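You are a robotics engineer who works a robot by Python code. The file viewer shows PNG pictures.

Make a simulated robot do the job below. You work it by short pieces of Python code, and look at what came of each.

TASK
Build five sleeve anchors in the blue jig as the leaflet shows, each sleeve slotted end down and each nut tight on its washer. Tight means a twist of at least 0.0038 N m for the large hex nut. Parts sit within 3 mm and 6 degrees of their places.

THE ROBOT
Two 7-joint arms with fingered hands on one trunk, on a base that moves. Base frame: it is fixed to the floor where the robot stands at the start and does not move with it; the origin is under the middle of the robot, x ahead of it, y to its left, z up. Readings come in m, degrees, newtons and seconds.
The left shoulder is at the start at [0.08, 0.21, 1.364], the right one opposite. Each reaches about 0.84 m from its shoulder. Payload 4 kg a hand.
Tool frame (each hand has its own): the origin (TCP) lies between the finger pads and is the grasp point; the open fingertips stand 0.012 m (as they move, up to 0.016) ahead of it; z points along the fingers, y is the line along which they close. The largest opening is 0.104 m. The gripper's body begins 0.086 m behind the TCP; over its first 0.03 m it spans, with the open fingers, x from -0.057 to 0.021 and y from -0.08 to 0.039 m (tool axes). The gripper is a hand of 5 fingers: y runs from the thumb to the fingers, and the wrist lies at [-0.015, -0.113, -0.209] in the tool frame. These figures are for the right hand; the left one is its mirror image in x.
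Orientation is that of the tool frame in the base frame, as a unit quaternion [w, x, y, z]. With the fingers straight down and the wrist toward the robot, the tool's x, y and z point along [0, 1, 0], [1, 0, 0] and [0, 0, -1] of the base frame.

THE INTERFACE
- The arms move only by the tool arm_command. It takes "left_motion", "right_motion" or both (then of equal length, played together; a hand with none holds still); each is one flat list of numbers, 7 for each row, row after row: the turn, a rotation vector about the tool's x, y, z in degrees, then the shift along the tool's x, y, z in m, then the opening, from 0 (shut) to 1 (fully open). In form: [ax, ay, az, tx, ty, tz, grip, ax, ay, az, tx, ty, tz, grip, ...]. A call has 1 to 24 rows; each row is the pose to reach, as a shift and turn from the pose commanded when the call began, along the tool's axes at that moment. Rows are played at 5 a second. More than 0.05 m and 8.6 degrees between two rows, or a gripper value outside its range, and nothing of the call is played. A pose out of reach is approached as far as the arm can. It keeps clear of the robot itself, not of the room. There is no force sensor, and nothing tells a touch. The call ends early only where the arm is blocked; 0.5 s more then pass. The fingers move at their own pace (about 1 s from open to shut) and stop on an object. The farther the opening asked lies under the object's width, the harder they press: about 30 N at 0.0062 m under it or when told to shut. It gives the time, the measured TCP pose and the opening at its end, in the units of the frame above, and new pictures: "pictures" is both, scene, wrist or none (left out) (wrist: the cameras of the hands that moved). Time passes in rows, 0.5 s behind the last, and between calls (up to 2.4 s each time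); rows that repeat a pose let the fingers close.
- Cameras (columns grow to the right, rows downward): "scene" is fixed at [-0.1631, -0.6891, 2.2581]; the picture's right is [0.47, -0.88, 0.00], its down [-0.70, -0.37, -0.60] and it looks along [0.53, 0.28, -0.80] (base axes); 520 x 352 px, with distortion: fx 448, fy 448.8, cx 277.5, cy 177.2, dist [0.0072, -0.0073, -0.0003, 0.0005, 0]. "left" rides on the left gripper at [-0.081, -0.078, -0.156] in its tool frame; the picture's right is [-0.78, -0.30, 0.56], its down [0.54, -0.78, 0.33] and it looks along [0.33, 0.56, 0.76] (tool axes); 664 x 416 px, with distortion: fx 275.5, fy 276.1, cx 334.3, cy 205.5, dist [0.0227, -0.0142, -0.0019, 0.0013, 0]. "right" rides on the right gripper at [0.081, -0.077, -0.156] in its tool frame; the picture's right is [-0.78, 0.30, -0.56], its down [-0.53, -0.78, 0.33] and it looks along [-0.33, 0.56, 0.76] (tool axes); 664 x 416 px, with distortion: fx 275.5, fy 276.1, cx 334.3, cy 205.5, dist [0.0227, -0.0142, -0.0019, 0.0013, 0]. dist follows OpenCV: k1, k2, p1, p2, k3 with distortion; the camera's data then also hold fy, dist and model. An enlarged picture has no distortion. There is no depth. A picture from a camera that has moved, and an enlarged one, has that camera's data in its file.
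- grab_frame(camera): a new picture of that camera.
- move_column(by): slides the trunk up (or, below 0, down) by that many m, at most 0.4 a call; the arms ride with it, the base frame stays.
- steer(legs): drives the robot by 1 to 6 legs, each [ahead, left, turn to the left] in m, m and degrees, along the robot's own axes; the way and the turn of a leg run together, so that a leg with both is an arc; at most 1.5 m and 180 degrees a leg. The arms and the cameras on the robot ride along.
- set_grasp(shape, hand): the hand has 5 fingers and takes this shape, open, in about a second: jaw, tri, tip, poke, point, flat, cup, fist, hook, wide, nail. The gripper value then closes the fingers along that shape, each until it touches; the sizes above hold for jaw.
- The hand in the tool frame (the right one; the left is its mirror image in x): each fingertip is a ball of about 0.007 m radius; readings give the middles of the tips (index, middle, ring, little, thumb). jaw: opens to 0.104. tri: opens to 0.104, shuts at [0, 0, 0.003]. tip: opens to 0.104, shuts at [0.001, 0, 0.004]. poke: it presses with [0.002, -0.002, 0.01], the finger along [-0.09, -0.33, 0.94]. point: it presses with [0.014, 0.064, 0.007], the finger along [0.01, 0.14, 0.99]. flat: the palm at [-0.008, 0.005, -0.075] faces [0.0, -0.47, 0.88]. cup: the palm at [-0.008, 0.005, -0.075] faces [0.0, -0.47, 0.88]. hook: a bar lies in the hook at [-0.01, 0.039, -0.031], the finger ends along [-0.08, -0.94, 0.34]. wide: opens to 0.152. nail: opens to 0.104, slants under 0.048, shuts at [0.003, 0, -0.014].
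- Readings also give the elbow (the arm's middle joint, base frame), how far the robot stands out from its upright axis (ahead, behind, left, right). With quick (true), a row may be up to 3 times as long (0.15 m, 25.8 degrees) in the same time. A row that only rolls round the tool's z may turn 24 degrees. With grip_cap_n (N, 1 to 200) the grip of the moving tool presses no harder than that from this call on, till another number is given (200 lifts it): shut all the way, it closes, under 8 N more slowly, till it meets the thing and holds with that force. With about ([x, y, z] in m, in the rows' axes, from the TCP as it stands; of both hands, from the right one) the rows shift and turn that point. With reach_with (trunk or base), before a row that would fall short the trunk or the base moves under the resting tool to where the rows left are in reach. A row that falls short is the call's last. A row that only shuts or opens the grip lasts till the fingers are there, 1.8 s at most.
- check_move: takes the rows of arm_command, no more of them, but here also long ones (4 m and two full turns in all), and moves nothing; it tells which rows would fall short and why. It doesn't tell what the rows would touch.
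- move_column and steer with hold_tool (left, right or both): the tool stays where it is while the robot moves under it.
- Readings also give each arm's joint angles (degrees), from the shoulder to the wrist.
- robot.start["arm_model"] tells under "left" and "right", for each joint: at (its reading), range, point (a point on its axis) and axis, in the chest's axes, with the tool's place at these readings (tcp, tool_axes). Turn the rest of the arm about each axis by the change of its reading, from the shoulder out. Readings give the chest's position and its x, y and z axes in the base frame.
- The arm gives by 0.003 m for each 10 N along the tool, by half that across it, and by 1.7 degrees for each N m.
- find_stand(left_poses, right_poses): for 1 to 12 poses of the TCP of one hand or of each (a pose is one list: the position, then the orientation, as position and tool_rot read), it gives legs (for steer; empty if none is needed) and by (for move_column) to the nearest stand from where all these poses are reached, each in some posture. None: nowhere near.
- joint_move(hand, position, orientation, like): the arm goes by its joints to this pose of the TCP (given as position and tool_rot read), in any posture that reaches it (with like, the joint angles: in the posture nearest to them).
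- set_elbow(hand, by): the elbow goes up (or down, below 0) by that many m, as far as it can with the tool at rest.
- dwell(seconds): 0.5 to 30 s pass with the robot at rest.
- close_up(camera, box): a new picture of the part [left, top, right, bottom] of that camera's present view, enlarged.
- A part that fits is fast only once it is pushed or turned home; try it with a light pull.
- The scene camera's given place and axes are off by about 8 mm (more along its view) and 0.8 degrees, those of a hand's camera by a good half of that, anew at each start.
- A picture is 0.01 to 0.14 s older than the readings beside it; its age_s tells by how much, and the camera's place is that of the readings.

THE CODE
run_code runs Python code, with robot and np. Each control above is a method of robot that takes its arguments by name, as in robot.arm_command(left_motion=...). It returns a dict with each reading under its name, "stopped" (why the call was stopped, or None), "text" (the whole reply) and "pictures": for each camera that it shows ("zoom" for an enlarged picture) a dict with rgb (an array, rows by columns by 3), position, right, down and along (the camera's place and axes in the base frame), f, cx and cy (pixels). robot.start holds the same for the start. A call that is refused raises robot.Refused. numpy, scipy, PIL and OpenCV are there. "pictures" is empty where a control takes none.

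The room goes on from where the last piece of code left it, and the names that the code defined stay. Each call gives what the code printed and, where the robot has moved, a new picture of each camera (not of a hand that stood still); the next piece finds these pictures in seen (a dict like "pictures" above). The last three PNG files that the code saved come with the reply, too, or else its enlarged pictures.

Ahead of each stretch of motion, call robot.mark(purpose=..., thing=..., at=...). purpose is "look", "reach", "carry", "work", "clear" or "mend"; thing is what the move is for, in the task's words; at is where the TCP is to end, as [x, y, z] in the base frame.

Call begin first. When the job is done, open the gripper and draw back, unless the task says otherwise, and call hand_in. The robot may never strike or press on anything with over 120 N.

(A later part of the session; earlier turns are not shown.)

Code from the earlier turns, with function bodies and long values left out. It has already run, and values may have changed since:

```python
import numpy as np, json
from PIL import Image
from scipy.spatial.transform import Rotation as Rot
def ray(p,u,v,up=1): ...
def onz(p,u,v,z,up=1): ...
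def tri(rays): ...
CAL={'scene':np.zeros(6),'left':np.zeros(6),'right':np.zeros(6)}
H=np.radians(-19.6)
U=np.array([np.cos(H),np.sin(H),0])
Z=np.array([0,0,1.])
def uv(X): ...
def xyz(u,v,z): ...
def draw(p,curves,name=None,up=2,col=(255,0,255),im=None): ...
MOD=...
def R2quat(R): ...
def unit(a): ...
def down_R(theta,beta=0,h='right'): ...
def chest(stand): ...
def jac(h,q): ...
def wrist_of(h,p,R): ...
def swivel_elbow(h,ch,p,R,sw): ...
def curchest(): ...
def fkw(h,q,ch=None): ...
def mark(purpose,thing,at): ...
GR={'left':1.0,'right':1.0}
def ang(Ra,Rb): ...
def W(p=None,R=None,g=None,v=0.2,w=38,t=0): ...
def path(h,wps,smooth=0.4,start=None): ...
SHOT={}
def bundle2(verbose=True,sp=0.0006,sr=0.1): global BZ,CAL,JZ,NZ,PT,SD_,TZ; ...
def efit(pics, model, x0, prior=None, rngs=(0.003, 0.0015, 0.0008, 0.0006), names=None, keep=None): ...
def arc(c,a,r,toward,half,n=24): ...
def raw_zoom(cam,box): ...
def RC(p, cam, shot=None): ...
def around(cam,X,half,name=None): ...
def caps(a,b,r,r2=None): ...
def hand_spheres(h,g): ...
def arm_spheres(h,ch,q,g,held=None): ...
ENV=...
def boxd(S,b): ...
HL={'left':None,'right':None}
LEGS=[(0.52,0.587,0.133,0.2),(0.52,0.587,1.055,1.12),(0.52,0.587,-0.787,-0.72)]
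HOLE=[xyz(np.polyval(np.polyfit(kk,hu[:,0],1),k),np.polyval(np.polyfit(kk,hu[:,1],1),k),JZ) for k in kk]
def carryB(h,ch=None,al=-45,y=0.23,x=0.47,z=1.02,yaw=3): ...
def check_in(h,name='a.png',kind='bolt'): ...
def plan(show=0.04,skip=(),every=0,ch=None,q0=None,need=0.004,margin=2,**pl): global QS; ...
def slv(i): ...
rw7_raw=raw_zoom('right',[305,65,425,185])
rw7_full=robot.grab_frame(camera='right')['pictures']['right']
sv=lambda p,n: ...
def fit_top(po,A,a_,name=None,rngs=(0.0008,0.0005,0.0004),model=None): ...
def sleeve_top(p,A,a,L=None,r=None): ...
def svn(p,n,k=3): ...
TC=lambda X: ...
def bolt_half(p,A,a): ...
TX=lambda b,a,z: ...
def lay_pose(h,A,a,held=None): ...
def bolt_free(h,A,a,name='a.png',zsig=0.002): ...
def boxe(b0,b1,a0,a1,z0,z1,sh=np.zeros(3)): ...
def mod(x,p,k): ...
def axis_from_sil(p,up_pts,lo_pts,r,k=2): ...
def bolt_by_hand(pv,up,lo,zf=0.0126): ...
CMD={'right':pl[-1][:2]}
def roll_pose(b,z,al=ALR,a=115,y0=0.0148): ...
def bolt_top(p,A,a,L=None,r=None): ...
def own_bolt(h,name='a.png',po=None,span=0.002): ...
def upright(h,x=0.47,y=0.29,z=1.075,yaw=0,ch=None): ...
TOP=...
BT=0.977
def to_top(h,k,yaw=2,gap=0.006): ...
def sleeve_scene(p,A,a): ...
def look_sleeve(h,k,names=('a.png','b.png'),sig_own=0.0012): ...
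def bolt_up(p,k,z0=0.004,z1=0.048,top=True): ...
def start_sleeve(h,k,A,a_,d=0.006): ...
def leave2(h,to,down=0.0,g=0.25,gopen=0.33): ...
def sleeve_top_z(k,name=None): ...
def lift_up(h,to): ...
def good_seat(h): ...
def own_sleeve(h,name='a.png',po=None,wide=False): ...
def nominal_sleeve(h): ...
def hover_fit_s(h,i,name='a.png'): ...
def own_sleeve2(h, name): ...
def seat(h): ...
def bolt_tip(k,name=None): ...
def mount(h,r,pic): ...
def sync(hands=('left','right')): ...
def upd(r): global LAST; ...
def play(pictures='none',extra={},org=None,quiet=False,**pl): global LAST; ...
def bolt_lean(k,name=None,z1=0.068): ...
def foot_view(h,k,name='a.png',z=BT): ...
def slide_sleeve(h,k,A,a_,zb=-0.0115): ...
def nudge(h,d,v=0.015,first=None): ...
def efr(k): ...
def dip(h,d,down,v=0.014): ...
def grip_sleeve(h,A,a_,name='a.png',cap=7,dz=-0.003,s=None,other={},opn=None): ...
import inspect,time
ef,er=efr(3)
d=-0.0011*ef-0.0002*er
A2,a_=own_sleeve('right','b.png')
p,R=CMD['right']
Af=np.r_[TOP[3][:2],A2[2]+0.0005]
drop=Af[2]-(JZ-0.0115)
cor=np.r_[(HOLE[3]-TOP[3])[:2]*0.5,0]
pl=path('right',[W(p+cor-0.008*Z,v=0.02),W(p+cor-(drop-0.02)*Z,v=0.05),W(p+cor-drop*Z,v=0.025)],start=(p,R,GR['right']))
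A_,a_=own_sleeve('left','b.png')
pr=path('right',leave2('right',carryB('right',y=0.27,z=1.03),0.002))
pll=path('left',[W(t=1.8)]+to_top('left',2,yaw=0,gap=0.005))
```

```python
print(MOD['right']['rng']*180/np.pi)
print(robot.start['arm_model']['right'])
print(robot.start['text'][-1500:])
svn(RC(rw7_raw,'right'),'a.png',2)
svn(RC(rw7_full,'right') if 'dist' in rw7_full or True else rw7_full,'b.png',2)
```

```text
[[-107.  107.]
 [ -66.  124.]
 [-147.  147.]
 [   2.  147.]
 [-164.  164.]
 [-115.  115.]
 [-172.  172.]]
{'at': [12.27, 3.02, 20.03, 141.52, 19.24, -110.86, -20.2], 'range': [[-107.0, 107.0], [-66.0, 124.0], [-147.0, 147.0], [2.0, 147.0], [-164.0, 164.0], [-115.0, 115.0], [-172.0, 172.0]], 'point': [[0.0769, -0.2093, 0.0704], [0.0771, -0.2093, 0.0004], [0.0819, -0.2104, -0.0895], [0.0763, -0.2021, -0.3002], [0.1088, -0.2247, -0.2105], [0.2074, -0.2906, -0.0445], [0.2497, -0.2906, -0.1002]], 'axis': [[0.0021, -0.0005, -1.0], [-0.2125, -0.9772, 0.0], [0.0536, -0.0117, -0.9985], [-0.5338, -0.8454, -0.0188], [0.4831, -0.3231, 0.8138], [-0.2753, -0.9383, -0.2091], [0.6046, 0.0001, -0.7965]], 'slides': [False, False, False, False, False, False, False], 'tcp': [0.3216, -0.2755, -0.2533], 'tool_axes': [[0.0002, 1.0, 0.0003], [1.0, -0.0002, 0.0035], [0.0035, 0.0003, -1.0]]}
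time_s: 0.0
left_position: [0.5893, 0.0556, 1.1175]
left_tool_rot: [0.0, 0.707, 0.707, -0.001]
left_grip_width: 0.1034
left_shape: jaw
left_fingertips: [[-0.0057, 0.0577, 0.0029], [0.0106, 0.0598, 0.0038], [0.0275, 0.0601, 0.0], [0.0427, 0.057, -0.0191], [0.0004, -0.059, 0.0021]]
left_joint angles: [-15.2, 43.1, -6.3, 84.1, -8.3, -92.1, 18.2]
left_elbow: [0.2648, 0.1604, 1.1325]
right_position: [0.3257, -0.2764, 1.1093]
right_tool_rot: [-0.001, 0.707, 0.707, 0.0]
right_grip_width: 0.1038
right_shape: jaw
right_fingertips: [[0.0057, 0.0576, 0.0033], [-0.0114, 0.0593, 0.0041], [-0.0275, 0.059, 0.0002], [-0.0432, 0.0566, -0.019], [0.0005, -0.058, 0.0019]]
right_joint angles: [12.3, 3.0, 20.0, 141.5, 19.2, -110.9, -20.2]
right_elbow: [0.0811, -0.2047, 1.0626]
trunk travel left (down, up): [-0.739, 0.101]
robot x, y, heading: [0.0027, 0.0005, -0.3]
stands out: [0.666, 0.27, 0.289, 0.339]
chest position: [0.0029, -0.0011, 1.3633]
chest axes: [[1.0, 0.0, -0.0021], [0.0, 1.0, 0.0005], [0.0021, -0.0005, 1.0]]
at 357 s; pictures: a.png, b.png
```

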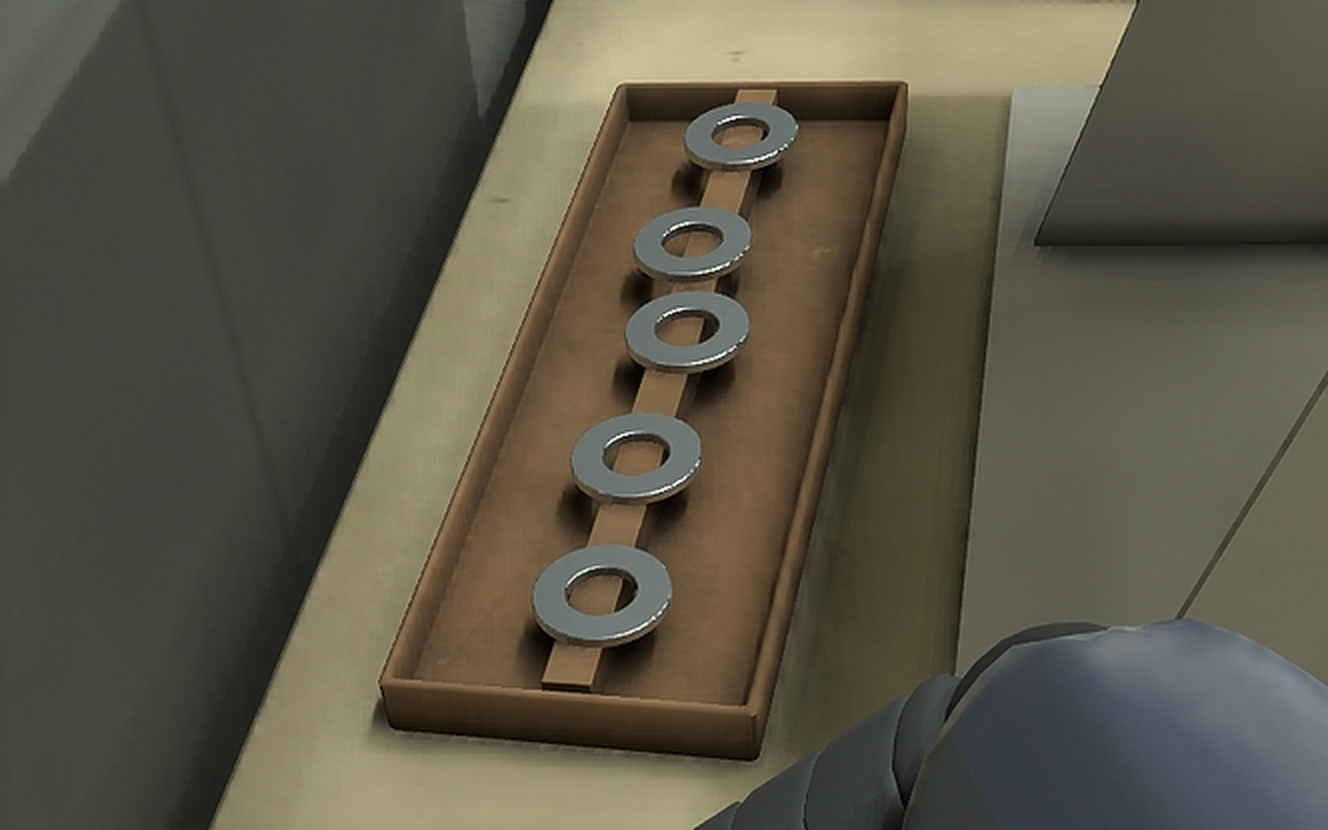

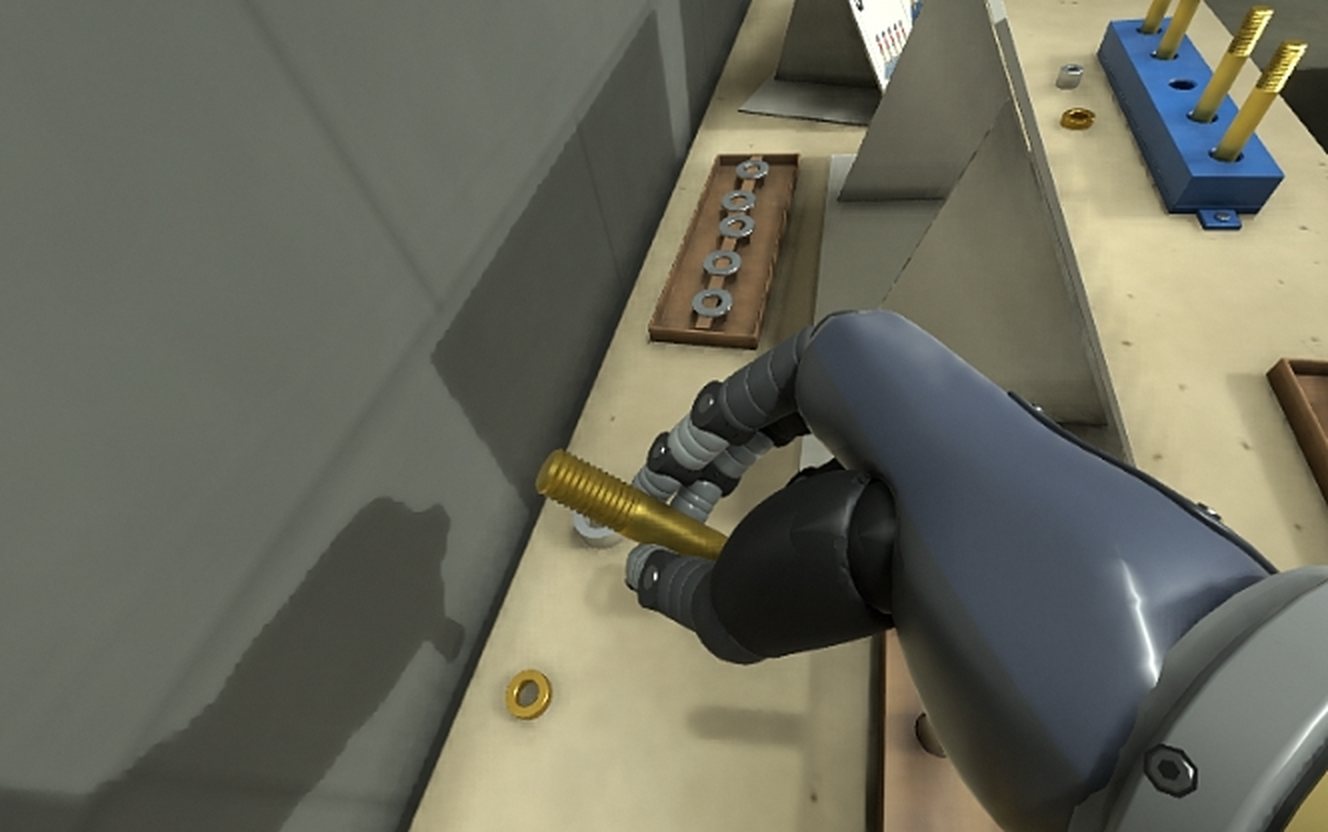

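```python
print(CAL)
ps=RC(around('scene',[xyz(0.983,-0.218,0.878)],0.05),'scene'); svn(ps,'a.png',2)
```

```text
{'scene': array([ 0.0012,  0.0004,  0.0055,  0.0044, -0.0104, -0.0043]), 'left': array([ 0.0028, -0.0056, -0.0036, -0.0015, -0.0002,  0.0011]), 'right': array([ 0.0004, -0.0033,  0.0009,  0.0046,  0.0064, -0.0012])}
at 357 s; pictures: a.png
```

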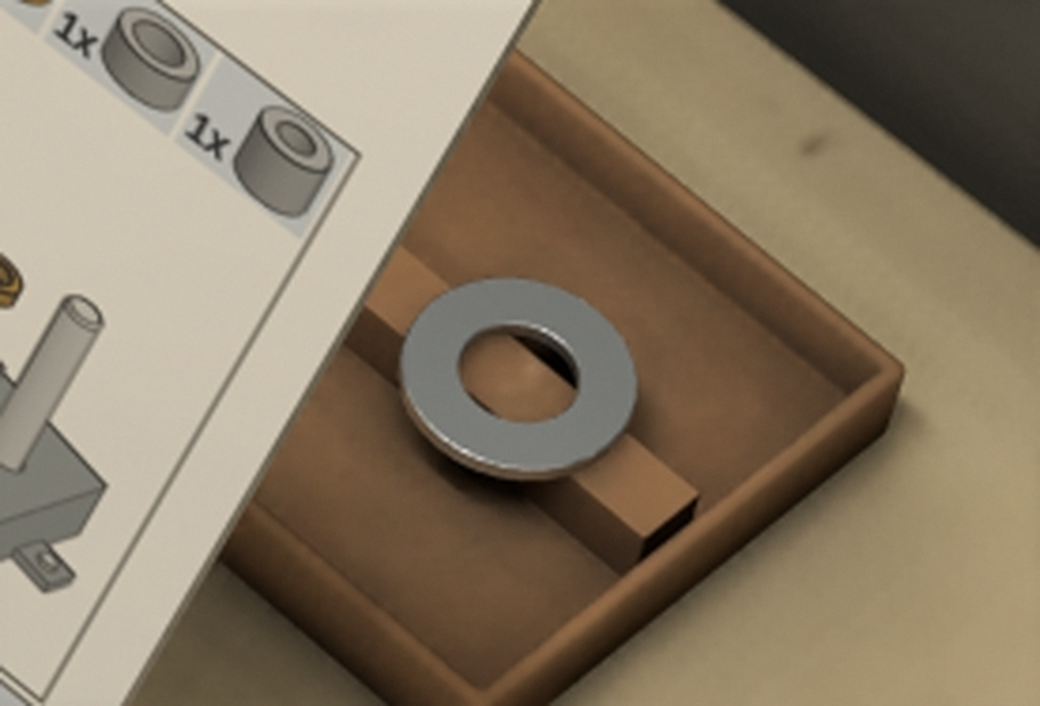

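```python
pw=RC(rw7_raw,'right')
X,e=tri([ray(ps,519,374,2),ray(pw,740,134,2)]); print(uv(X),e)
RW,RI,TW=0.017,0.0087,0.003
def washer_model(p,c,a=Z,ro=RW,ri=RI,tw=TW,bottom=True):
    to=p['position']-c
    out=[arc(c,a,ro,-to,100,28),arc(c,a,ri,to,85,18),arc(c,a,ri,-to,70,14)]
    if bottom: out.append(arc(c-tw*a,a,ro,to,75,22))
    return out
x,info,sd=efit([ps,pw],lambda x,p,k:washer_model(p,X+x[:3],Z,RW+x[3],RI+x[4],TW+x[5]),np.zeros(6),rngs=(0.0015,0.0008,0.0005),names=['a.png',None])
print(uv(X+x[:3]),x[3:]*1000,info,sd*1000)
zw=(X+x[:3])[2]; ro,ri,tw=RW+x[3],RI+x[4],TW+x[5]
WS=[];im=None
for px in [(601,592),(636,455),(686,328),(692,241),(740,134)]:
    c0=onz(pw,*px,zw,2)
    y,info,sd=efit([pw],lambda y,p,k:washer_model(p,c0+np.r_[y,0],Z,ro,ri,tw),np.zeros(2),rngs=(0.0015,0.0008,0.0005)); c=c0+np.r_[y,0]; WS.append(c); print(uv(c),info)
    im=draw(pw,washer_model(pw,c,Z,ro,ri,tw),im=im)
Image.fromarray(im).save('b.png')
for nm,px in dict(r0a=(543,685),r0b=(590,688),r1a=(738,90),r1b=(777,90)).items(): print(nm,uv(onz(pw,*px,zw-tw,2)))
for nm,px in dict(a=(642,540),b=(697,495),c=(364,302),d=(398,247)).items(): print(nm,uv(onz(ps,*px,zw-tw,2)))
print('rim',uv(tri([ray(ps,903,368,2),ray(pw,617,83,2)])[0]),tri([ray(ps,903,368,2),ray(pw,617,83,2)])[1])
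print('rail corner',uv(tri([ray(ps,642,540,2),ray(pw,777,90,2)])[0]),uv(tri([ray(ps,697,495,2),ray(pw,738,90,2)])[0]))
```

```text
[ 0.9805 -0.2207  0.8806] [0.7, 0.7]
[ 0.9795 -0.2207  0.881 ] [-0.4239 -0.1363 -0.2896] ['67/82', '14/82'] [0.046  0.0316 0.0706 0.0432 0.0457 0.1254]
[ 0.9834 -0.0189  0.881 ] ['69/82']
[ 0.9846 -0.0705  0.881 ] ['68/82']
[ 0.9808 -0.1244  0.881 ] ['66/82']
[ 0.9862 -0.1656  0.881 ] ['62/82']
[ 0.9812 -0.2218  0.881 ] ['65/82']
r0a [0.9915 0.0109 0.8783]
r0b [0.9803 0.011  0.8783]
r1a [ 0.9864 -0.2509  0.8783]
r1b [ 0.9743 -0.2503  0.8783]
a [ 0.9722 -0.2503  0.8783]
b [ 0.9839 -0.2504  0.8783]
c [ 0.9743 -0.1968  0.8783]
d [ 0.9852 -0.1937  0.8783]
rim [ 1.0241 -0.2557  0.8783] [1.4, 1.4]
rail corner [ 0.9735 -0.2501  0.8779] [ 0.9854 -0.2503  0.878 ]
at 357 s; pictures: a.png, b.png
```

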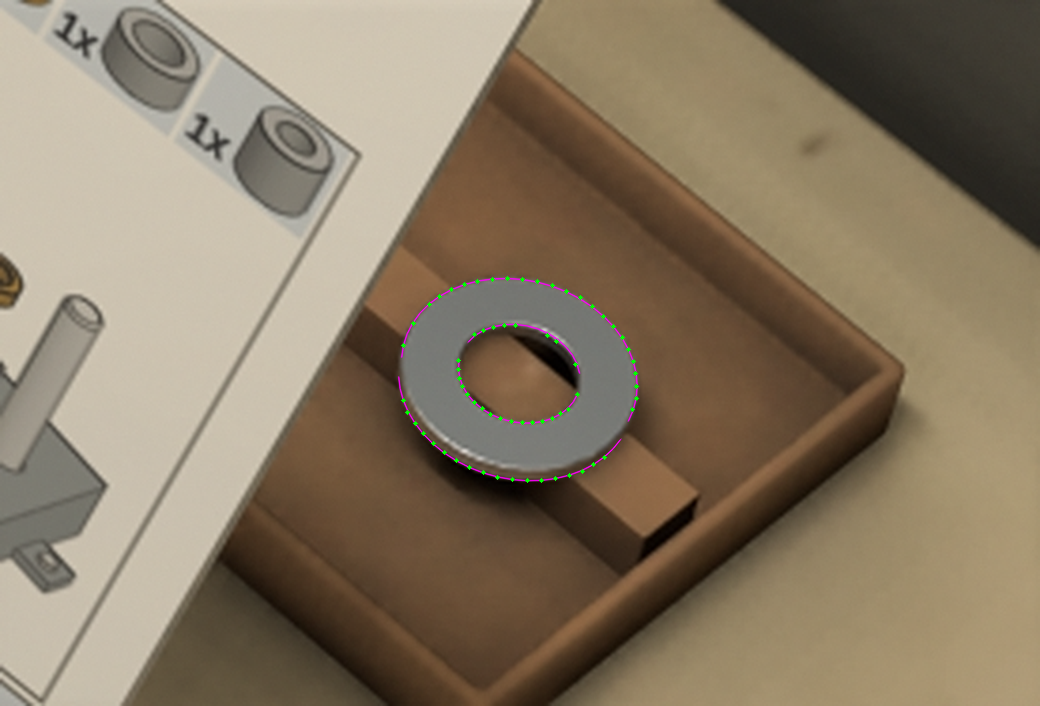

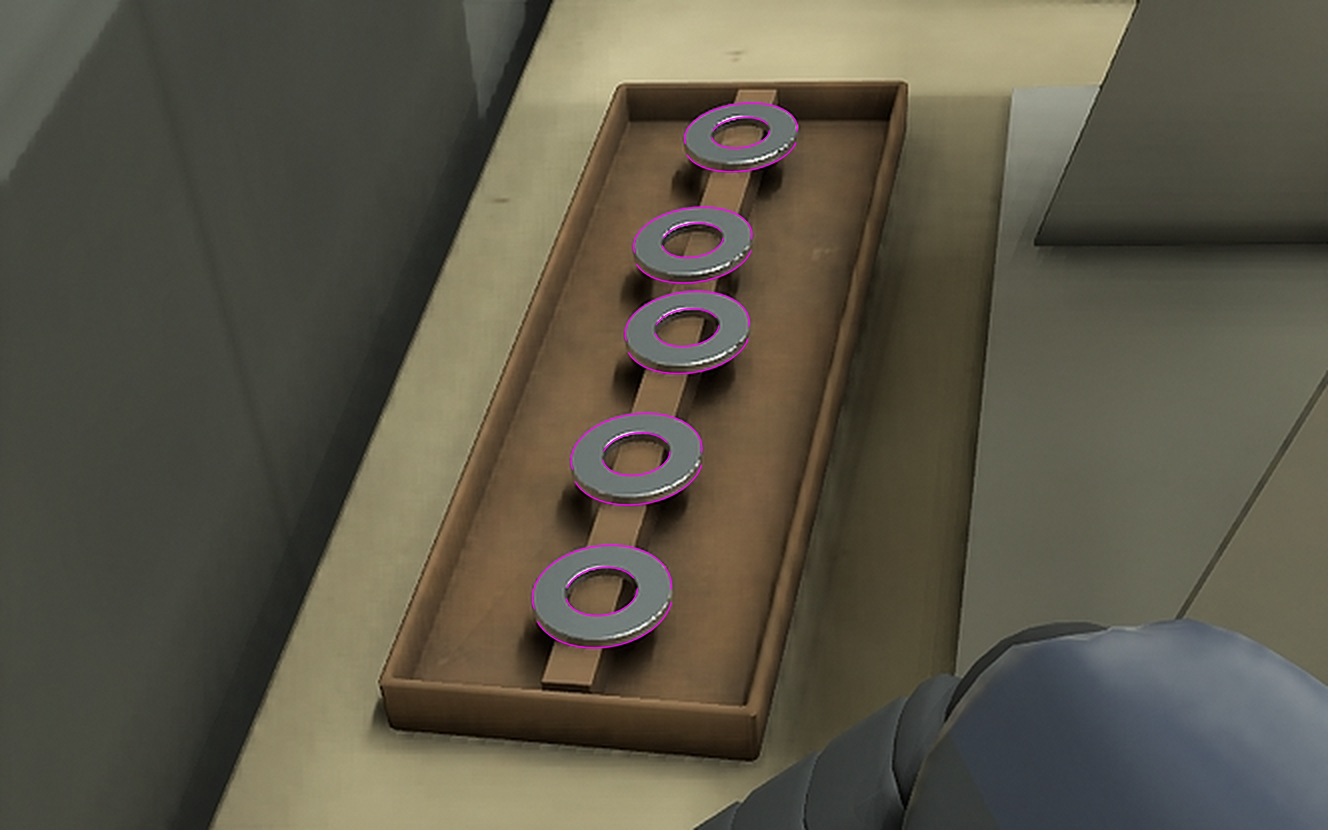

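```python
ZW=0.880
WS=[np.r_[c[:2],ZW] for c in WS]; RW,RI,TW=0.01665,0.0086,0.0027
for k_ in ('card1','card2','wall'): c,Rb,hs=ENV[k_]; print(k_,[uv(c+Rb@(hs*[a,b,0])).round(3) for a in (-1,1) for b in (-1,1)])
E_=[ENV[k] for k in ('card1','card2','wall')]
def geo_clear(h,ch,p,R,sw,g=0.42):
    E,d=swivel_elbow(h,ch,p,R,sw)
    if d>0.585: return -1,E,d
    Wp=wrist_of(h,p,R); S=ch[0]+ch[1]@MOD[h]['pt'][1]
    Ss=np.vstack([caps(S,E,0.05),[[*E,0.06]],caps(E,Wp,0.042),[[*Wp,0.055]]])
    return min(boxd(Ss,b).min() for b in E_),E,d
def wpose(h,i,th,be):
    # be>0 leans the hand toward the wall
    R=down_R(th,0,h); y=R[:,1]; sg=np.sign(np.cross(y,Z)@U); R=Rot.from_rotvec(y*np.radians(be)*sg).as_matrix()@R
    return WS[i]-0.5*TW*Z-R@np.array([0,0,0.0035]),R
for h,th in (('right',40),('left',-40),('right',-45),('left',45)):
    for i in (0,2,4):
        p,R=wpose(h,i,th,14); Hs=hand_spheres(h,0.42); Hs=np.c_[Hs[:,:3]@R.T+p,Hs[:,3]]
        print(h,th,i,'wrist',uv(wrist_of(h,p,R)).round(3),'hand clr',[round(boxd(Hs,b).min()*1000) for b in E_])
        for us in (0.35,0.42,0.48):
          for ps_ in ((0,30) if h=='right' else (0,-30)):
            best=max(((*geo_clear(h,chest((us,vs,ps_,1.46)),p,R,sw)[::2],vs,sw) for vs in np.arange(-0.45,-0.135,0.05) for sw in range(60,181,15)),key=lambda t:t[0])
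            print('    u',us,'psi',ps_,'clr %.0f d %.3f v %.2f sw %d'%(best[0]*1000,*best[1:]))
```

```text
card1 [array([0.708, 0.147, 0.862]), array([0.855, 0.148, 1.127]), array([ 0.716, -0.274,  0.86 ]), array([ 0.863, -0.273,  1.125])]
card2 [array([ 0.845, -0.323,  0.86 ]), array([ 0.99 , -0.37 ,  1.119]), array([ 0.715, -0.725,  0.86 ]), array([ 0.86 , -0.772,  1.119])]
wall [array([ 1.078, -2.   ,  1.25 ]), array([1.078, 2.   , 1.25 ]), array([ 1.3 , -2.  ,  1.25]), array([1.3 , 2.  , 1.25])]
right 40 0 wrist [ 0.939 -0.142  1.081] hand clr [45, 197, 25]
    u 0.35 psi 0 clr -1000 d 0.820 v -0.45 sw 60
    u 0.35 psi 30 clr -1 d 0.583 v -0.15 sw 165
    u 0.42 psi 0 clr -1000 d 0.778 v -0.45 sw 60
    u 0.42 psi 30 clr 20 d 0.536 v -0.15 sw 150
    u 0.48 psi 0 clr 5 d 0.580 v -0.15 sw 165
    u 0.48 psi 30 clr 32 d 0.499 v -0.15 sw 135
right 40 2 wrist [ 0.936 -0.248  1.081] hand clr [41, 92, 27]
    u 0.35 psi 0 clr -1000 d 0.756 v -0.45 sw 60
    u 0.35 psi 30 clr 3 d 0.564 v -0.15 sw 180
    u 0.42 psi 0 clr -1000 d 0.711 v -0.45 sw 60
    u 0.42 psi 30 clr 20 d 0.514 v -0.15 sw 180
    u 0.48 psi 0 clr 10 d 0.548 v -0.15 sw 165
    u 0.48 psi 30 clr 27 d 0.496 v -0.25 sw 135
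right 40 4 wrist [ 0.937 -0.345  1.081] hand clr [40, -3, 27]
    u 0.35 psi 0 clr -1000 d 0.708 v -0.45 sw 60
    u 0.35 psi 30 clr -25 d 0.581 v -0.35 sw 60
    u 0.42 psi 0 clr -25 d 0.584 v -0.20 sw 60
    u 0.42 psi 30 clr -25 d 0.569 v -0.45 sw 60
    u 0.48 psi 0 clr -25 d 0.578 v -0.35 sw 60
    u 0.48 psi 30 clr -25 d 0.535 v -0.45 sw 60
left -40 0 wrist [0.939 0.105 1.081] hand clr [46, 308, 25]
    u 0.35 psi 0 clr -1000 d 0.724 v -0.45 sw 60
    u 0.35 psi -30 clr 6 d 0.574 v -0.15 sw 180
    u 0.42 psi 0 clr -2 d 0.584 v -0.15 sw 180
    u 0.42 psi -30 clr 25 d 0.525 v -0.15 sw 180
    u 0.48 psi 0 clr 20 d 0.540 v -0.15 sw 180
    u 0.48 psi -30 clr 37 d 0.488 v -0.15 sw 180
left -40 2 wrist [ 0.936 -0.001  1.081] hand clr [42, 214, 27]
    u 0.35 psi 0 clr -1000 d 0.678 v -0.45 sw 60
    u 0.35 psi -30 clr 8 d 0.561 v -0.15 sw 180
    u 0.42 psi 0 clr -2 d 0.580 v -0.20 sw 180
    u 0.42 psi -30 clr 25 d 0.512 v -0.15 sw 180
    u 0.48 psi 0 clr 17 d 0.536 v -0.20 sw 180
    u 0.48 psi -30 clr 32 d 0.485 v -0.25 sw 180
left -40 4 wrist [ 0.937 -0.098  1.081] hand clr [40, 134, 27]
    u 0.35 psi 0 clr -1000 d 0.650 v -0.45 sw 60
    u 0.35 psi -30 clr 7 d 0.562 v -0.25 sw 180
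    u 0.42 psi 0 clr -2 d 0.580 v -0.30 sw 180
    u 0.42 psi -30 clr 23 d 0.512 v -0.25 sw 180
    u 0.48 psi 0 clr 15 d 0.536 v -0.30 sw 180
    u 0.48 psi -30 clr 31 d 0.486 v -0.35 sw 180
right -45 0 wrist [0.929 0.087 1.089] hand clr [69, 289, 44]
    u 0.35 psi 0 clr -1000 d 0.974 v -0.45 sw 60
    u 0.35 psi 30 clr -1000 d 0.876 v -0.45 sw 60
    u 0.42 psi 0 clr -1000 d 0.939 v -0.45 sw 60
    u 0.42 psi 30 clr -1000 d 0.845 v -0.45 sw 60
    u 0.48 psi 0 clr -1000 d 0.913 v -0.45 sw 60
    u 0.48 psi 30 clr -1000 d 0.823 v -0.45 sw 60
right -45 2 wrist [ 0.927 -0.018  1.089] hand clr [64, 189, 46]
    u 0.35 psi 0 clr -1000 d 0.894 v -0.45 sw 60
    u 0.35 psi 30 clr -1000 d 0.795 v -0.45 sw 60
    u 0.42 psi 0 clr -1000 d 0.857 v -0.45 sw 60
    u 0.42 psi 30 clr 6 d 0.571 v -0.15 sw 135
    u 0.48 psi 0 clr -1000 d 0.828 v -0.45 sw 60
    u 0.48 psi 30 clr 20 d 0.538 v -0.15 sw 135
right -45 4 wrist [ 0.927 -0.115  1.089] hand clr [63, 101, 46]
    u 0.35 psi 0 clr -1000 d 0.827 v -0.45 sw 60
    u 0.35 psi 30 clr -5 d 0.578 v -0.15 sw 150
    u 0.42 psi 0 clr -1000 d 0.787 v -0.45 sw 60
    u 0.42 psi 30 clr 13 d 0.531 v -0.15 sw 150
    u 0.48 psi 0 clr -1 d 0.578 v -0.15 sw 150
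    u 0.48 psi 30 clr 18 d 0.539 v -0.25 sw 135
left 45 0 wrist [ 0.929 -0.125  1.089] hand clr [66, 189, 44]
    u 0.35 psi 0 clr -1000 d 0.635 v -0.45 sw 60
    u 0.35 psi -30 clr 4 d 0.551 v -0.25 sw 180
    u 0.42 psi 0 clr -3 d 0.570 v -0.35 sw 180
    u 0.42 psi -30 clr 20 d 0.502 v -0.25 sw 180
    u 0.48 psi 0 clr 12 d 0.526 v -0.35 sw 180
    u 0.48 psi -30 clr 20 d 0.497 v -0.45 sw 180
left 45 2 wrist [ 0.927 -0.231  1.089] hand clr [61, 93, 46]
    u 0.35 psi 0 clr -1000 d 0.623 v -0.45 sw 60
    u 0.35 psi -30 clr 1 d 0.550 v -0.35 sw 180
    u 0.42 psi 0 clr -6 d 0.568 v -0.45 sw 180
    u 0.42 psi -30 clr 16 d 0.501 v -0.35 sw 165
    u 0.48 psi 0 clr 9 d 0.524 v -0.45 sw 180
    u 0.48 psi -30 clr 16 d 0.468 v -0.45 sw 150
left 45 4 wrist [ 0.927 -0.328  1.089] hand clr [64, 15, 46]
    u 0.35 psi 0 clr -1000 d 0.629 v -0.45 sw 60
    u 0.35 psi -30 clr -6 d 0.550 v -0.45 sw 120
    u 0.42 psi 0 clr -6 d 0.575 v -0.45 sw 120
    u 0.42 psi -30 clr -6 d 0.501 v -0.45 sw 105
    u 0.48 psi 0 clr -6 d 0.532 v -0.45 sw 105
    u 0.48 psi -30 clr -6 d 0.463 v -0.45 sw 105
at 357 s; pictures: none, as the robot has not moved
```

```python
ps=RC(raw_zoom('scene',[0,150,300,352]),'scene')
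pc,Rc=curchest()
def rc_(x,y,z): return np.r_[(pc+Rc@np.array([x,y,0]))[:2],z]
cur_=[]
for z in (0.3,1.364):
    cur_+=[np.array([rc_(-0.27,0,z),rc_(0.27,0,z)]),np.array([rc_(0,-0.27,z),rc_(0,0.27,z)])]
cur_+=[np.array([rc_(0,0,0),rc_(0,0,1.7)])]
draw(ps,cur_,'a.png')
svn(robot.start['pictures']['scene'],'b.png',2)
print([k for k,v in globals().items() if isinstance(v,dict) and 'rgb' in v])
print(SHOT.keys() if hasattr(SHOT,'keys') else len(SHOT))
```

```text
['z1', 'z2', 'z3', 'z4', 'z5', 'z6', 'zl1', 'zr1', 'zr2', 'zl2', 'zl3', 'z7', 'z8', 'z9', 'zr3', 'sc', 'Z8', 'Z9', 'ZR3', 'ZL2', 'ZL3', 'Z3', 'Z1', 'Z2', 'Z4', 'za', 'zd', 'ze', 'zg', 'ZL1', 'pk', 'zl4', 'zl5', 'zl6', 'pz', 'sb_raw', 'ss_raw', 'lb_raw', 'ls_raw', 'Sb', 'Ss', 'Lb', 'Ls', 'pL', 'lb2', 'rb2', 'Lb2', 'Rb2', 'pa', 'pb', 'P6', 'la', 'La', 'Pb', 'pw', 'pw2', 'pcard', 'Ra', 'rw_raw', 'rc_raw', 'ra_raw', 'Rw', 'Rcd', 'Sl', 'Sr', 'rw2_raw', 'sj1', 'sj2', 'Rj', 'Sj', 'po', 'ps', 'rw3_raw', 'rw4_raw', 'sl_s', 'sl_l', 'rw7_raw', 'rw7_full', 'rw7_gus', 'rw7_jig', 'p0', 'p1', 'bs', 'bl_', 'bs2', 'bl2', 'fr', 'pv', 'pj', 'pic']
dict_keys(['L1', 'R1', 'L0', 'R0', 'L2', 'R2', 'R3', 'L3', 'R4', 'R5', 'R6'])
at 357 s; pictures: a.png, b.png
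```

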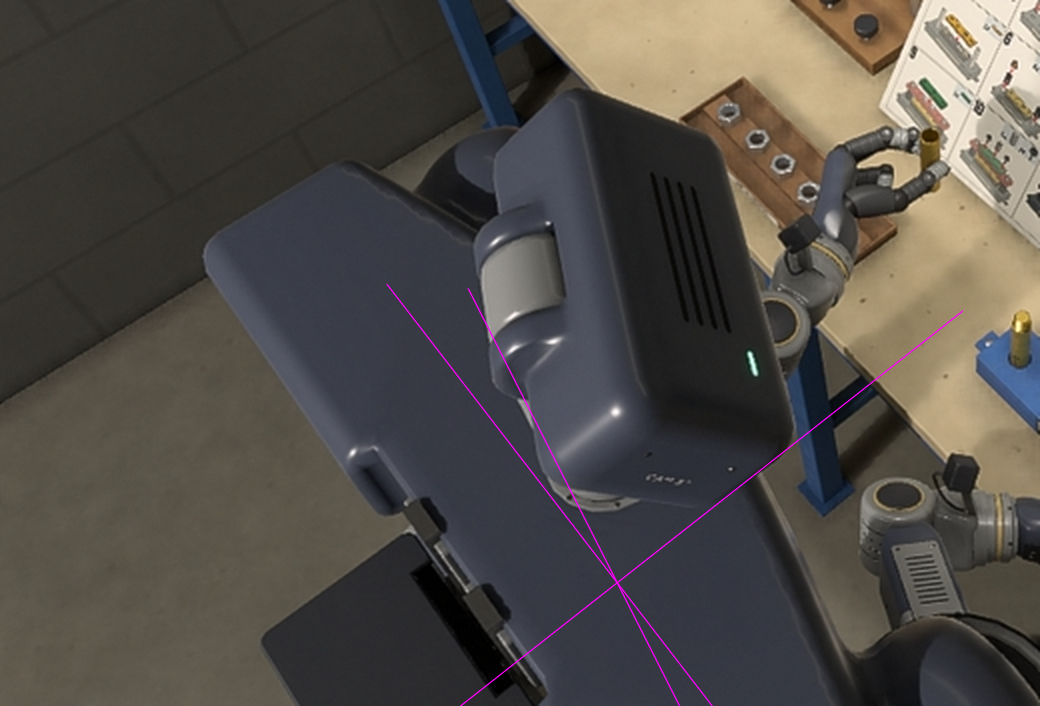

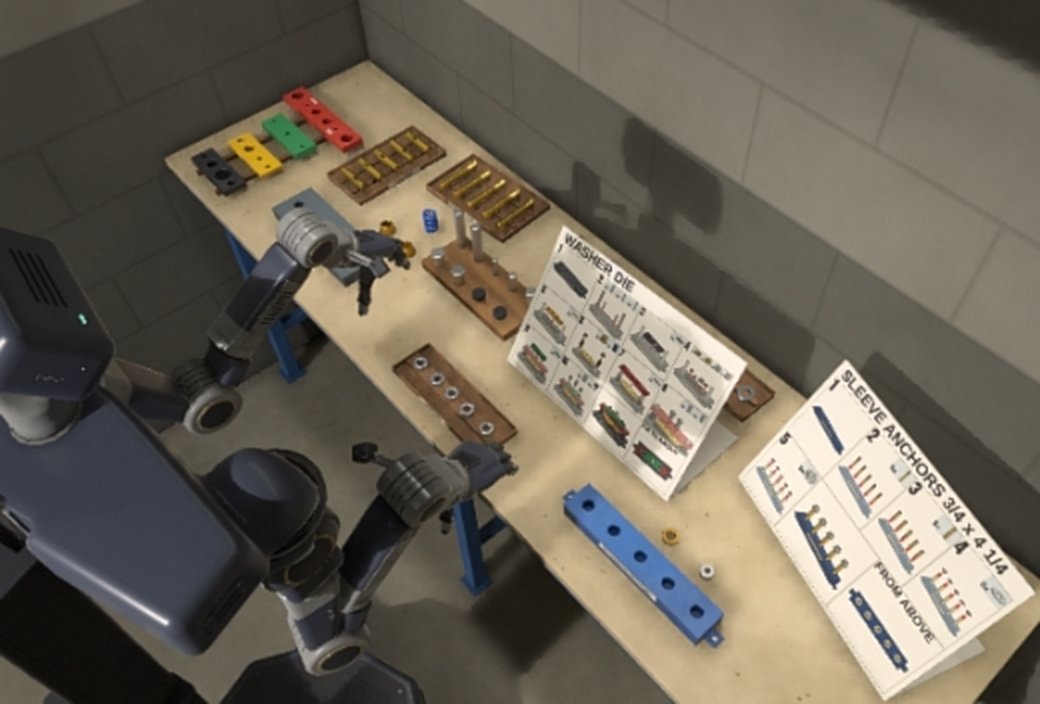

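```python
def Rz_(a): c,s=np.cos(a),np.sin(a); return np.array([[c,-s,0],[s,c,0],[0,0,1.]])
def Ry_(a): c,s=np.cos(a),np.sin(a); return np.array([[c,0,s],[0,1,0],[-s,0,c]])
MIR=np.diag([1,-1,1.]); MX=np.diag([-1,1,1.])
def chainR(q): return Rz_(-q[0])@Ry_(-q[1])@Rz_(-q[2])@Ry_(-q[3])@Rz_(-q[4])@Ry_(-q[5])@Rz_(-q[6])
R00=chainR(MOD['right']['at']).T@MOD['right']['R']
print(R00.round(3))
ql=MOD['left']['at']; print((MIR@chainR(ql)@R00@MX-MOD['left']['R']).round(3))
def aik(h,ch,p,R,sw,br=-1):
    pc,Rc=ch; E,d=swivel_elbow(h,ch,p,R,sw); Wp=wrist_of(h,p,R); S=pc+Rc@MOD[h]['pt'][1]
    M=(MIR if h=='left' else np.eye(3))@Rc.T; a=unit(M@(E-S)); f=unit(M@(Wp-E)); Rt=M@R@(MX if h=='left' else np.eye(3))
    j1=-np.arctan2(a[1],a[0]); j2=np.arccos(-a[2])
    if abs(j1)>np.radians(107): j1-=np.sign(j1)*np.pi; j2=-j2
    A=Rz_(-j1)@Ry_(-j2); f_=A.T@f; j3=-np.arctan2(f_[1],f_[0]); j4=np.arccos(np.clip(-f_[2],-1,1))
    B=(A@Rz_(-j3)@Ry_(-j4)).T@Rt@R00.T; t=-B[:,2]
    j6=br*np.arccos(np.clip(-t[2],-1,1)); j5=-np.arctan2(br*t[1],br*t[0]); C_=(Rz_(-j5)@Ry_(-j6)).T@B; j7=-np.arctan2(C_[1,0],C_[0,0])
    return np.array([j1,j2,j3,j4,j5,j6,j7]),E,d
LO,HI=MOD['left']['rng'].T
def marg(q): return np.degrees(np.minimum(q-LO,HI-q)).min()
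p,R=wpose('left',2,-40,14); ch=chest((0.45,-0.2,-35,1.40)); q,E,d=aik('left',ch,p,R,120); print(np.degrees(q).round(0),(fkw('left',q,ch)[0]-p).round(4),ang(fkw('left',q,ch)[1],R))
res=[]
for th in (-40,):
  for us in (0.40,0.45):
    for ps_ in (-20,-35,-50,-65):
      for zc in (1.28,1.364,1.46):
        out=[]
        for vs in (-0.17,-0.24,-0.31):
            ch=chest((us,vs,ps_,zc)); row=[]
            for i in (0,4):
                p,R=wpose('left',i,th,14); best=(-1,)
                for sw in range(60,171,10):
                    q,E,d=aik('left',ch,p,R,sw)
                    if d>0.585 or np.degrees(np.minimum(q-LO,HI-q))[:4].min()<8: continue
                    c=geo_clear('left',ch,p,R,sw)[0]
                    if c>best[0]: best=(c,sw,np.degrees(q).round(0))
                row.append(best)
            out.append((min(r[0] for r in row),vs,row))
        c,vs,row=max(out,key=lambda t:t[0])
        if c>0.005: print(th,us,ps_,zc,vs,[(round(r[0]*1000),r[1],list(r[2].astype(int).tolist())) for r in row])
```

```text
[[-0.     0.8   -0.6  ]
 [ 1.     0.    -0.001]
 [-0.    -0.6   -0.8  ]]
[[ 0.     0.    -0.   ]
 [-0.    -0.     0.001]
 [ 0.001 -0.     0.   ]]
[  86.   73. -141.   85.  143.   -4.  -56.] [-0.0195  0.0014  0.0203] 0.06543358521635477
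at 357 s; pictures: none, as the robot has not moved
```

```python
def ikfix(h,ch,p,R,q0,j,val,it=12):
    # IK with joint j held at val
    pc,Rc=ch; pt=Rc.T@(p-pc); Rt=Rc.T@R; q=np.array(q0,float); q[j]=val; idx=[i for i in range(7) if i!=j]
    for k in range(it):
        pp,RR,P,J=jac(h,q); e=np.r_[pt-pp,Rot.from_matrix(Rt@RR.T).as_rotvec()*0.3]; J=(J*np.r_[1,1,1,.3,.3,.3][:,None])[:,idx]
        if np.linalg.norm(e)<2e-4: break
        dq=np.linalg.solve(J.T@J+1e-5*np.eye(6),J.T@e); n=np.abs(dq).max(); q[idx]+=dq*min(1,0.4/n)
    return q,np.linalg.norm(e)
def arm_clr(h,ch,q,parts=('wrist','fore','elbow','upper'),g=0.42):
    D=arm_spheres(h,ch,q,g); return min((boxd(D[a],ENV[b]).min(),a,b) for a in parts for b in ('card1','card2','wall'))
def best_post(h,ch,p,R,j3s=(-138,)):
    best=(-1,)
    for j3 in j3s:
        c=[aik(h,ch,p,R,sw) for sw in range(40,171,15)]
        if c[0][2]>0.59: return best
        q0=min(c,key=lambda t:abs(np.degrees(t[0][2])-j3)+(1000 if t[0][1]<0 else 0))[0]
        q,e=ikfix(h,ch,p,R,q0,2,np.radians(j3))
        if e>1e-3 or np.degrees(np.minimum(q-LO,HI-q))[[0,1,3]].min()<5: continue
        c=arm_clr(h,ch,q)
        if c[0]>best[0]: best=(c[0],np.degrees(q).round(0).astype(int).tolist(),c[1:])
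    return best
t0=time.time()
for th,be in ((-40,14),(45,14),(-50,28)):
  for us in (0.45,):
    for ps_ in (-20,-40,-60,-80):
      for zc in (1.25,1.364,1.46):
        out=[]
        for vs in (-0.17,-0.28,-0.39):
            ch=chest((us,vs,ps_,zc)); row=[best_post('left',ch,*wpose('left',i,th,be)) for i in (0,3)]
            out.append((min(r[0] for r in row),vs,row))
        c,vs,row=max(out,key=lambda t:t[0])
        if c>-0.5: print(th,us,ps_,zc,vs,[(round(r[0]*1000),r[1],r[2][0]) for r in row])
print(time.time()-t0)
```

```text
-40 0.45 -20 1.25 -0.17 [(-4, [68, 98, -138, 90, 170, -16, -65], 'fore'), (14, [45, 98, -138, 92, 84, -3, 38], 'fore')]
-40 0.45 -20 1.364 -0.17 [(-1, [67, 76, -138, 73, -197, -16, -72], 'fore'), (16, [45, 76, -138, 76, 61, -2, 48], 'fore')]
-40 0.45 -20 1.46 -0.17 [(3, [62, 60, -138, 52, 176, -21, -91], 'fore'), (14, [40, 60, -138, 54, 208, -6, -105], 'fore')]
-40 0.45 -40 1.46 -0.17 [(2, [98, 60, -138, 58, 163, -25, -91], 'fore'), (14, [79, 58, -138, 66, -183, -4, -91], 'fore')]
-40 0.45 -80 1.46 -0.17 [(-18, [-66, -33, -138, 35, 10, -85, -105], 'fore'), (-34, [-100, -12, -138, 62, 32, -79, -85], 'fore')]
45 0.45 -20 1.25 -0.17 [(12, [31, 99, -138, 91, 74, -74, 127], 'fore'), (11, [6, 96, -138, 72, 90, -80, 126], 'fore')]
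45 0.45 -20 1.364 -0.17 [(13, [30, 78, -138, 75, 60, -73, 128], 'fore'), (11, [2, 77, -138, 55, 81, -75, 126], 'fore')]
45 0.45 -20 1.46 -0.28 [(3, [47, 61, -138, 60, 40, -62, 119], 'fore'), (10, [17, 62, -138, 50, 61, -66, 125], 'fore')]
45 0.45 -40 1.25 -0.17 [(15, [64, 99, -138, 105, 63, -75, 132], 'wrist'), (14, [35, 99, -138, 91, 83, -78, 137], 'wrist')]
45 0.45 -40 1.364 -0.17 [(15, [67, 75, -138, 89, 45, -77, 130], 'wrist'), (14, [34, 78, -138, 75, 69, -77, 138], 'wrist')]
45 0.45 -40 1.46 -0.17 [(13, [65, 59, -138, 69, 37, -70, 128], 'fore'), (14, [29, 62, -138, 54, 64, -70, 134], 'wrist')]
-50 0.45 -20 1.25 -0.17 [(15, [64, 91, -138, 71, 177, -45, -71], 'fore'), (23, [46, 92, -138, 76, 184, -28, -64], 'wrist')]
-50 0.45 -20 1.364 -0.17 [(20, [60, 72, -138, 51, 174, -47, -79], 'fore'), (21, [43, 73, -138, 57, -178, -30, -73], 'wrist')]
-50 0.45 -20 1.46 -0.17 [(20, [48, 54, -138, 19, 181, -58, -88], 'wrist'), (19, [33, 55, -138, 29, -170, -40, -82], 'wrist')]
-50 0.45 -40 1.25 -0.17 [(14, [97, 92, -138, 76, 171, -48, -76], 'fore'), (22, [80, 93, -138, 87, 179, -27, -68], 'wrist')]
-50 0.45 -40 1.364 -0.17 [(21, [93, 73, -138, 58, 166, -49, -82], 'fore'), (20, [78, 73, -138, 69, 172, -29, -74], 'wrist')]
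-50 0.45 -40 1.46 -0.17 [(20, [84, 56, -138, 30, 172, -57, -92], 'wrist'), (18, [71, 57, -138, 45, 179, -36, -86], 'wrist')]
1.4995343685150146
at 357 s; pictures: none, as the robot has not moved
```

```python
def hand_clr(h,p,R,g=0.42):
    Hs=hand_spheres(h,g); Hs=np.c_[Hs[:,:3]@R.T+p,Hs[:,3]]; return [round(boxd(Hs,b).min()*1000) for b in E_]
for th,be in ((45,20),(45,25),(50,20),(50,24)):
    print(th,be,'hand',hand_clr('left',*wpose('left',1,th,be)),hand_clr('right',*wpose('right',3,-th,be)),'wrist',uv(wrist_of('left',*wpose('left',1,th,be))).round(3))
    for us in (0.46,0.50):
        for zc in (1.2,1.28,1.364):
            for vs in (-0.17,):
                ch=chest((us,vs,0,zc)); L_=[best_post('left',ch,*wpose('left',i,th,be)) for i in (0,1,2)]; R_=[best_post('right',ch,*wpose('right',i,-th,be)) for i in (3,4)]
                print('   ',us,zc,'L',[round(r[0]*1000) for r in L_],L_[0][1:2],'R',[round(r[0]*1000) for r in R_],R_[1][1:2])
```

```text
45 20 hand [78, 139, 33] [81, 159, 32] wrist [ 0.946 -0.192  1.084]
    0.46 1.2 L [1, 0, -6] ([0, 102, -138, 72, 89, -80, 108],) R [-14, -5] ([-15, 98, -138, 58, 96, -86, 107],)
    0.46 1.28 L [7, 4, -3] ([-1, 89, -138, 64, 81, -77, 110],) R [-9, -2] ([-17, 86, -138, 49, 90, -82, 108],)
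    0.46 1.364 L [8, 4, -7] ([-4, 75, -138, 50, 76, -73, 110],) R [-1000, -5] ([-23, 72, -138, 32, 88, -77, 105],)
    0.5 1.2 L [14, 13, 7] ([1, 105, -138, 82, 89, -80, 115],) R [5, 8] ([-15, 101, -138, 68, 97, -85, 115],)
    0.5 1.28 L [20, 18, 11] ([0, 91, -138, 74, 80, -78, 118],) R [9, 13] ([-16, 88, -138, 60, 90, -82, 117],)
    0.5 1.364 L [20, 18, 10] ([-2, 77, -138, 61, 73, -75, 118],) R [3, 11] ([-20, 74, -138, 45, 85, -78, 115],)
45 25 hand [89, 139, 26] [93, 164, 25] wrist [ 0.958 -0.205  1.078]
    0.46 1.2 L [4, 0, -9] ([-2, 100, -138, 67, 91, -84, 103],) R [-18, -8] ([-18, 95, -138, 51, 97, -90, 101],)
    0.46 1.28 L [10, 6, -4] ([-4, 87, -138, 58, 84, -81, 105],) R [-20, -2] ([-20, 83, -138, 41, 92, -86, 101],)
    0.46 1.364 L [9, 3, -11] ([-8, 73, -138, 43, 80, -76, 103],) R [-1000, -7] ([-27, 68, -138, 20, 92, -80, 96],)
    0.5 1.2 L [19, 18, 10] ([-1, 103, -138, 77, 91, -84, 110],) R [3, 11] ([-17, 99, -138, 62, 98, -90, 109],)
    0.5 1.28 L [24, 22, 14] ([-2, 89, -138, 69, 83, -82, 113],) R [5, 16] ([-19, 86, -138, 53, 92, -86, 110],)
    0.5 1.364 L [24, 20, 10] ([-5, 75, -138, 55, 77, -78, 112],) R [-1000, 12] ([-23, 72, -138, 37, 89, -81, 107],)
50 20 hand [85, 149, 21] [89, 159, 19] wrist [ 0.957 -0.195  1.084]
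    0.46 1.2 L [7, 4, -4] ([-1, 101, -138, 69, 92, -82, 109],) R [-13, -3] ([-16, 97, -138, 54, 98, -88, 108],)
    0.46 1.28 L [12, 10, 1] ([-2, 89, -138, 61, 85, -79, 111],) R [-11, 3] ([-18, 85, -138, 45, 93, -84, 109],)
    0.46 1.364 L [12, 8, -4] ([-6, 75, -138, 46, 80, -74, 110],) R [-1000, -2] ([-24, 70, -138, 26, 92, -79, 105],)
    0.5 1.2 L [20, 19, 13] ([0, 104, -138, 79, 92, -82, 117],) R [7, 14] ([-15, 100, -138, 65, 99, -88, 116],)
    0.5 1.28 L [26, 24, 17] ([0, 91, -138, 71, 83, -80, 119],) R [12, 18] ([-17, 88, -138, 57, 93, -84, 118],)
    0.5 1.364 L [26, 23, 14] ([-3, 76, -138, 58, 77, -76, 119],) R [6, 16] ([-21, 74, -138, 41, 89, -79, 115],)
50 24 hand [95, 145, 15] [98, 163, 13] wrist [ 0.967 -0.204  1.079]
    0.46 1.2 L [7, 3, -6] ([-3, 100, -138, 65, 93, -85, 105],) R [-19, -4] ([-18, 95, -138, 48, 99, -92, 103],)
    0.46 1.28 L [15, 9, -2] ([-4, 87, -138, 56, 87, -82, 106],) R [-19, 0] ([-21, 82, -138, 38, 95, -87, 103],)
    0.46 1.364 L [14, 7, -1000] ([-9, 73, -138, 40, 83, -77, 104],) R [-1000, -1000] ()
    0.5 1.2 L [24, 22, 14] ([-1, 103, -138, 75, 94, -85, 112],) R [6, 15] ([-17, 98, -138, 60, 100, -91, 111],)
    0.5 1.28 L [30, 28, 18] ([-2, 89, -138, 67, 86, -83, 115],) R [9, 20] ([-19, 86, -138, 51, 95, -87, 112],)
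    0.5 1.364 L [29, 26, 15] ([-6, 75, -138, 53, 80, -79, 114],) R [-1000, 17] ([-24, 72, -138, 34, 92, -82, 109],)
at 357 s; pictures: none, as the robot has not moved
```

```python
for z in (1.45,1.55): print([ (Rc.T@(onz(ps,*px,z,2)-pc)).round(3) for px in ((410,530),(262,640),(535,700),(207,255),(345,162))])
def stand_of(r):
    x=curchest()[0][:2].copy(); th=np.arctan2(curchest()[1][1,0],curchest()[1][0,0])
    for a,l,t in r['legs']:
        d=np.radians(t); m=th+d/2; k=1 if abs(d)<1e-6 else np.sin(d/2)/(d/2)
        x=x+k*np.array([[np.cos(m),-np.sin(m)],[np.sin(m),np.cos(m)]])@[a,l]; th+=d
    return uv(np.r_[x,0]).round(3),round(np.degrees(th-H),1),r.get('by')
for uu in (1.05,1.15,1.25,1.35):
    R=down_R(0,0,'left'); R=R@Rot.from_rotvec([-0.7,0,0]).as_matrix()
    try:
        r=robot.find_stand(left_poses=[list(map(float,xyz(uu,-0.1,1.25)))+R2quat(R)],right_poses=[list(map(float,xyz(uu,-0.5,1.25)))+R2quat(R)])
        print(uu,uv(R[:,2]),r['text'][:300].replace('\n',' | '), stand_of(r) if r.get('legs') is not None else None)
    except Exception as e: print(uu,e)
print(LEGS)
pz=RC(raw_zoom('scene',[200,200,330,352]),'scene'); svn(pz,'a.png',2)
pz=RC(raw_zoom('right',[440,60,664,416]),'right'); svn(pz,'b.png',2)
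```

```text
[array([-0.073,  0.061,  0.085]), array([-0.16 ,  0.06 ,  0.085]), array([-0.071, -0.06 ,  0.085]), array([-0.077,  0.298,  0.085]), array([0.018, 0.304, 0.085])]
[array([-0.072,  0.006,  0.185]), array([-0.148,  0.005,  0.185]), array([-0.07 , -0.1  ,  0.185]), array([-0.076,  0.213,  0.185]), array([0.008, 0.219, 0.185])]
1.05 [ 0.6442  0.     -0.7648] legs: [[0.15, 0.0, 0.0]] | by: 0.0 (array([ 0.294, -0.322,  0.   ]), np.float64(-0.1), 0.0)
1.15 [ 0.6442  0.     -0.7648] legs: [[0.225, 0.0, 0.0]] | by: 0.0 (array([ 0.369, -0.322,  0.   ]), np.float64(-0.1), 0.0)
1.25 [ 0.6442  0.     -0.7648] legs: [[0.375, 0.0, 0.0]] | by: 0.0 (array([ 0.519, -0.323,  0.   ]), np.float64(-0.1), 0.0)
1.35 [ 0.6442  0.     -0.7648] legs: [[0.375, 0.0, 0.0]] | by: 0.0 (array([ 0.519, -0.323,  0.   ]), np.float64(-0.1), 0.0)
[(0.52, 0.587, 0.133, 0.2), (0.52, 0.587, 1.055, 1.12), (0.52, 0.587, -0.787, -0.72)]
at 357 s; pictures: scene, a.png, b.png
```

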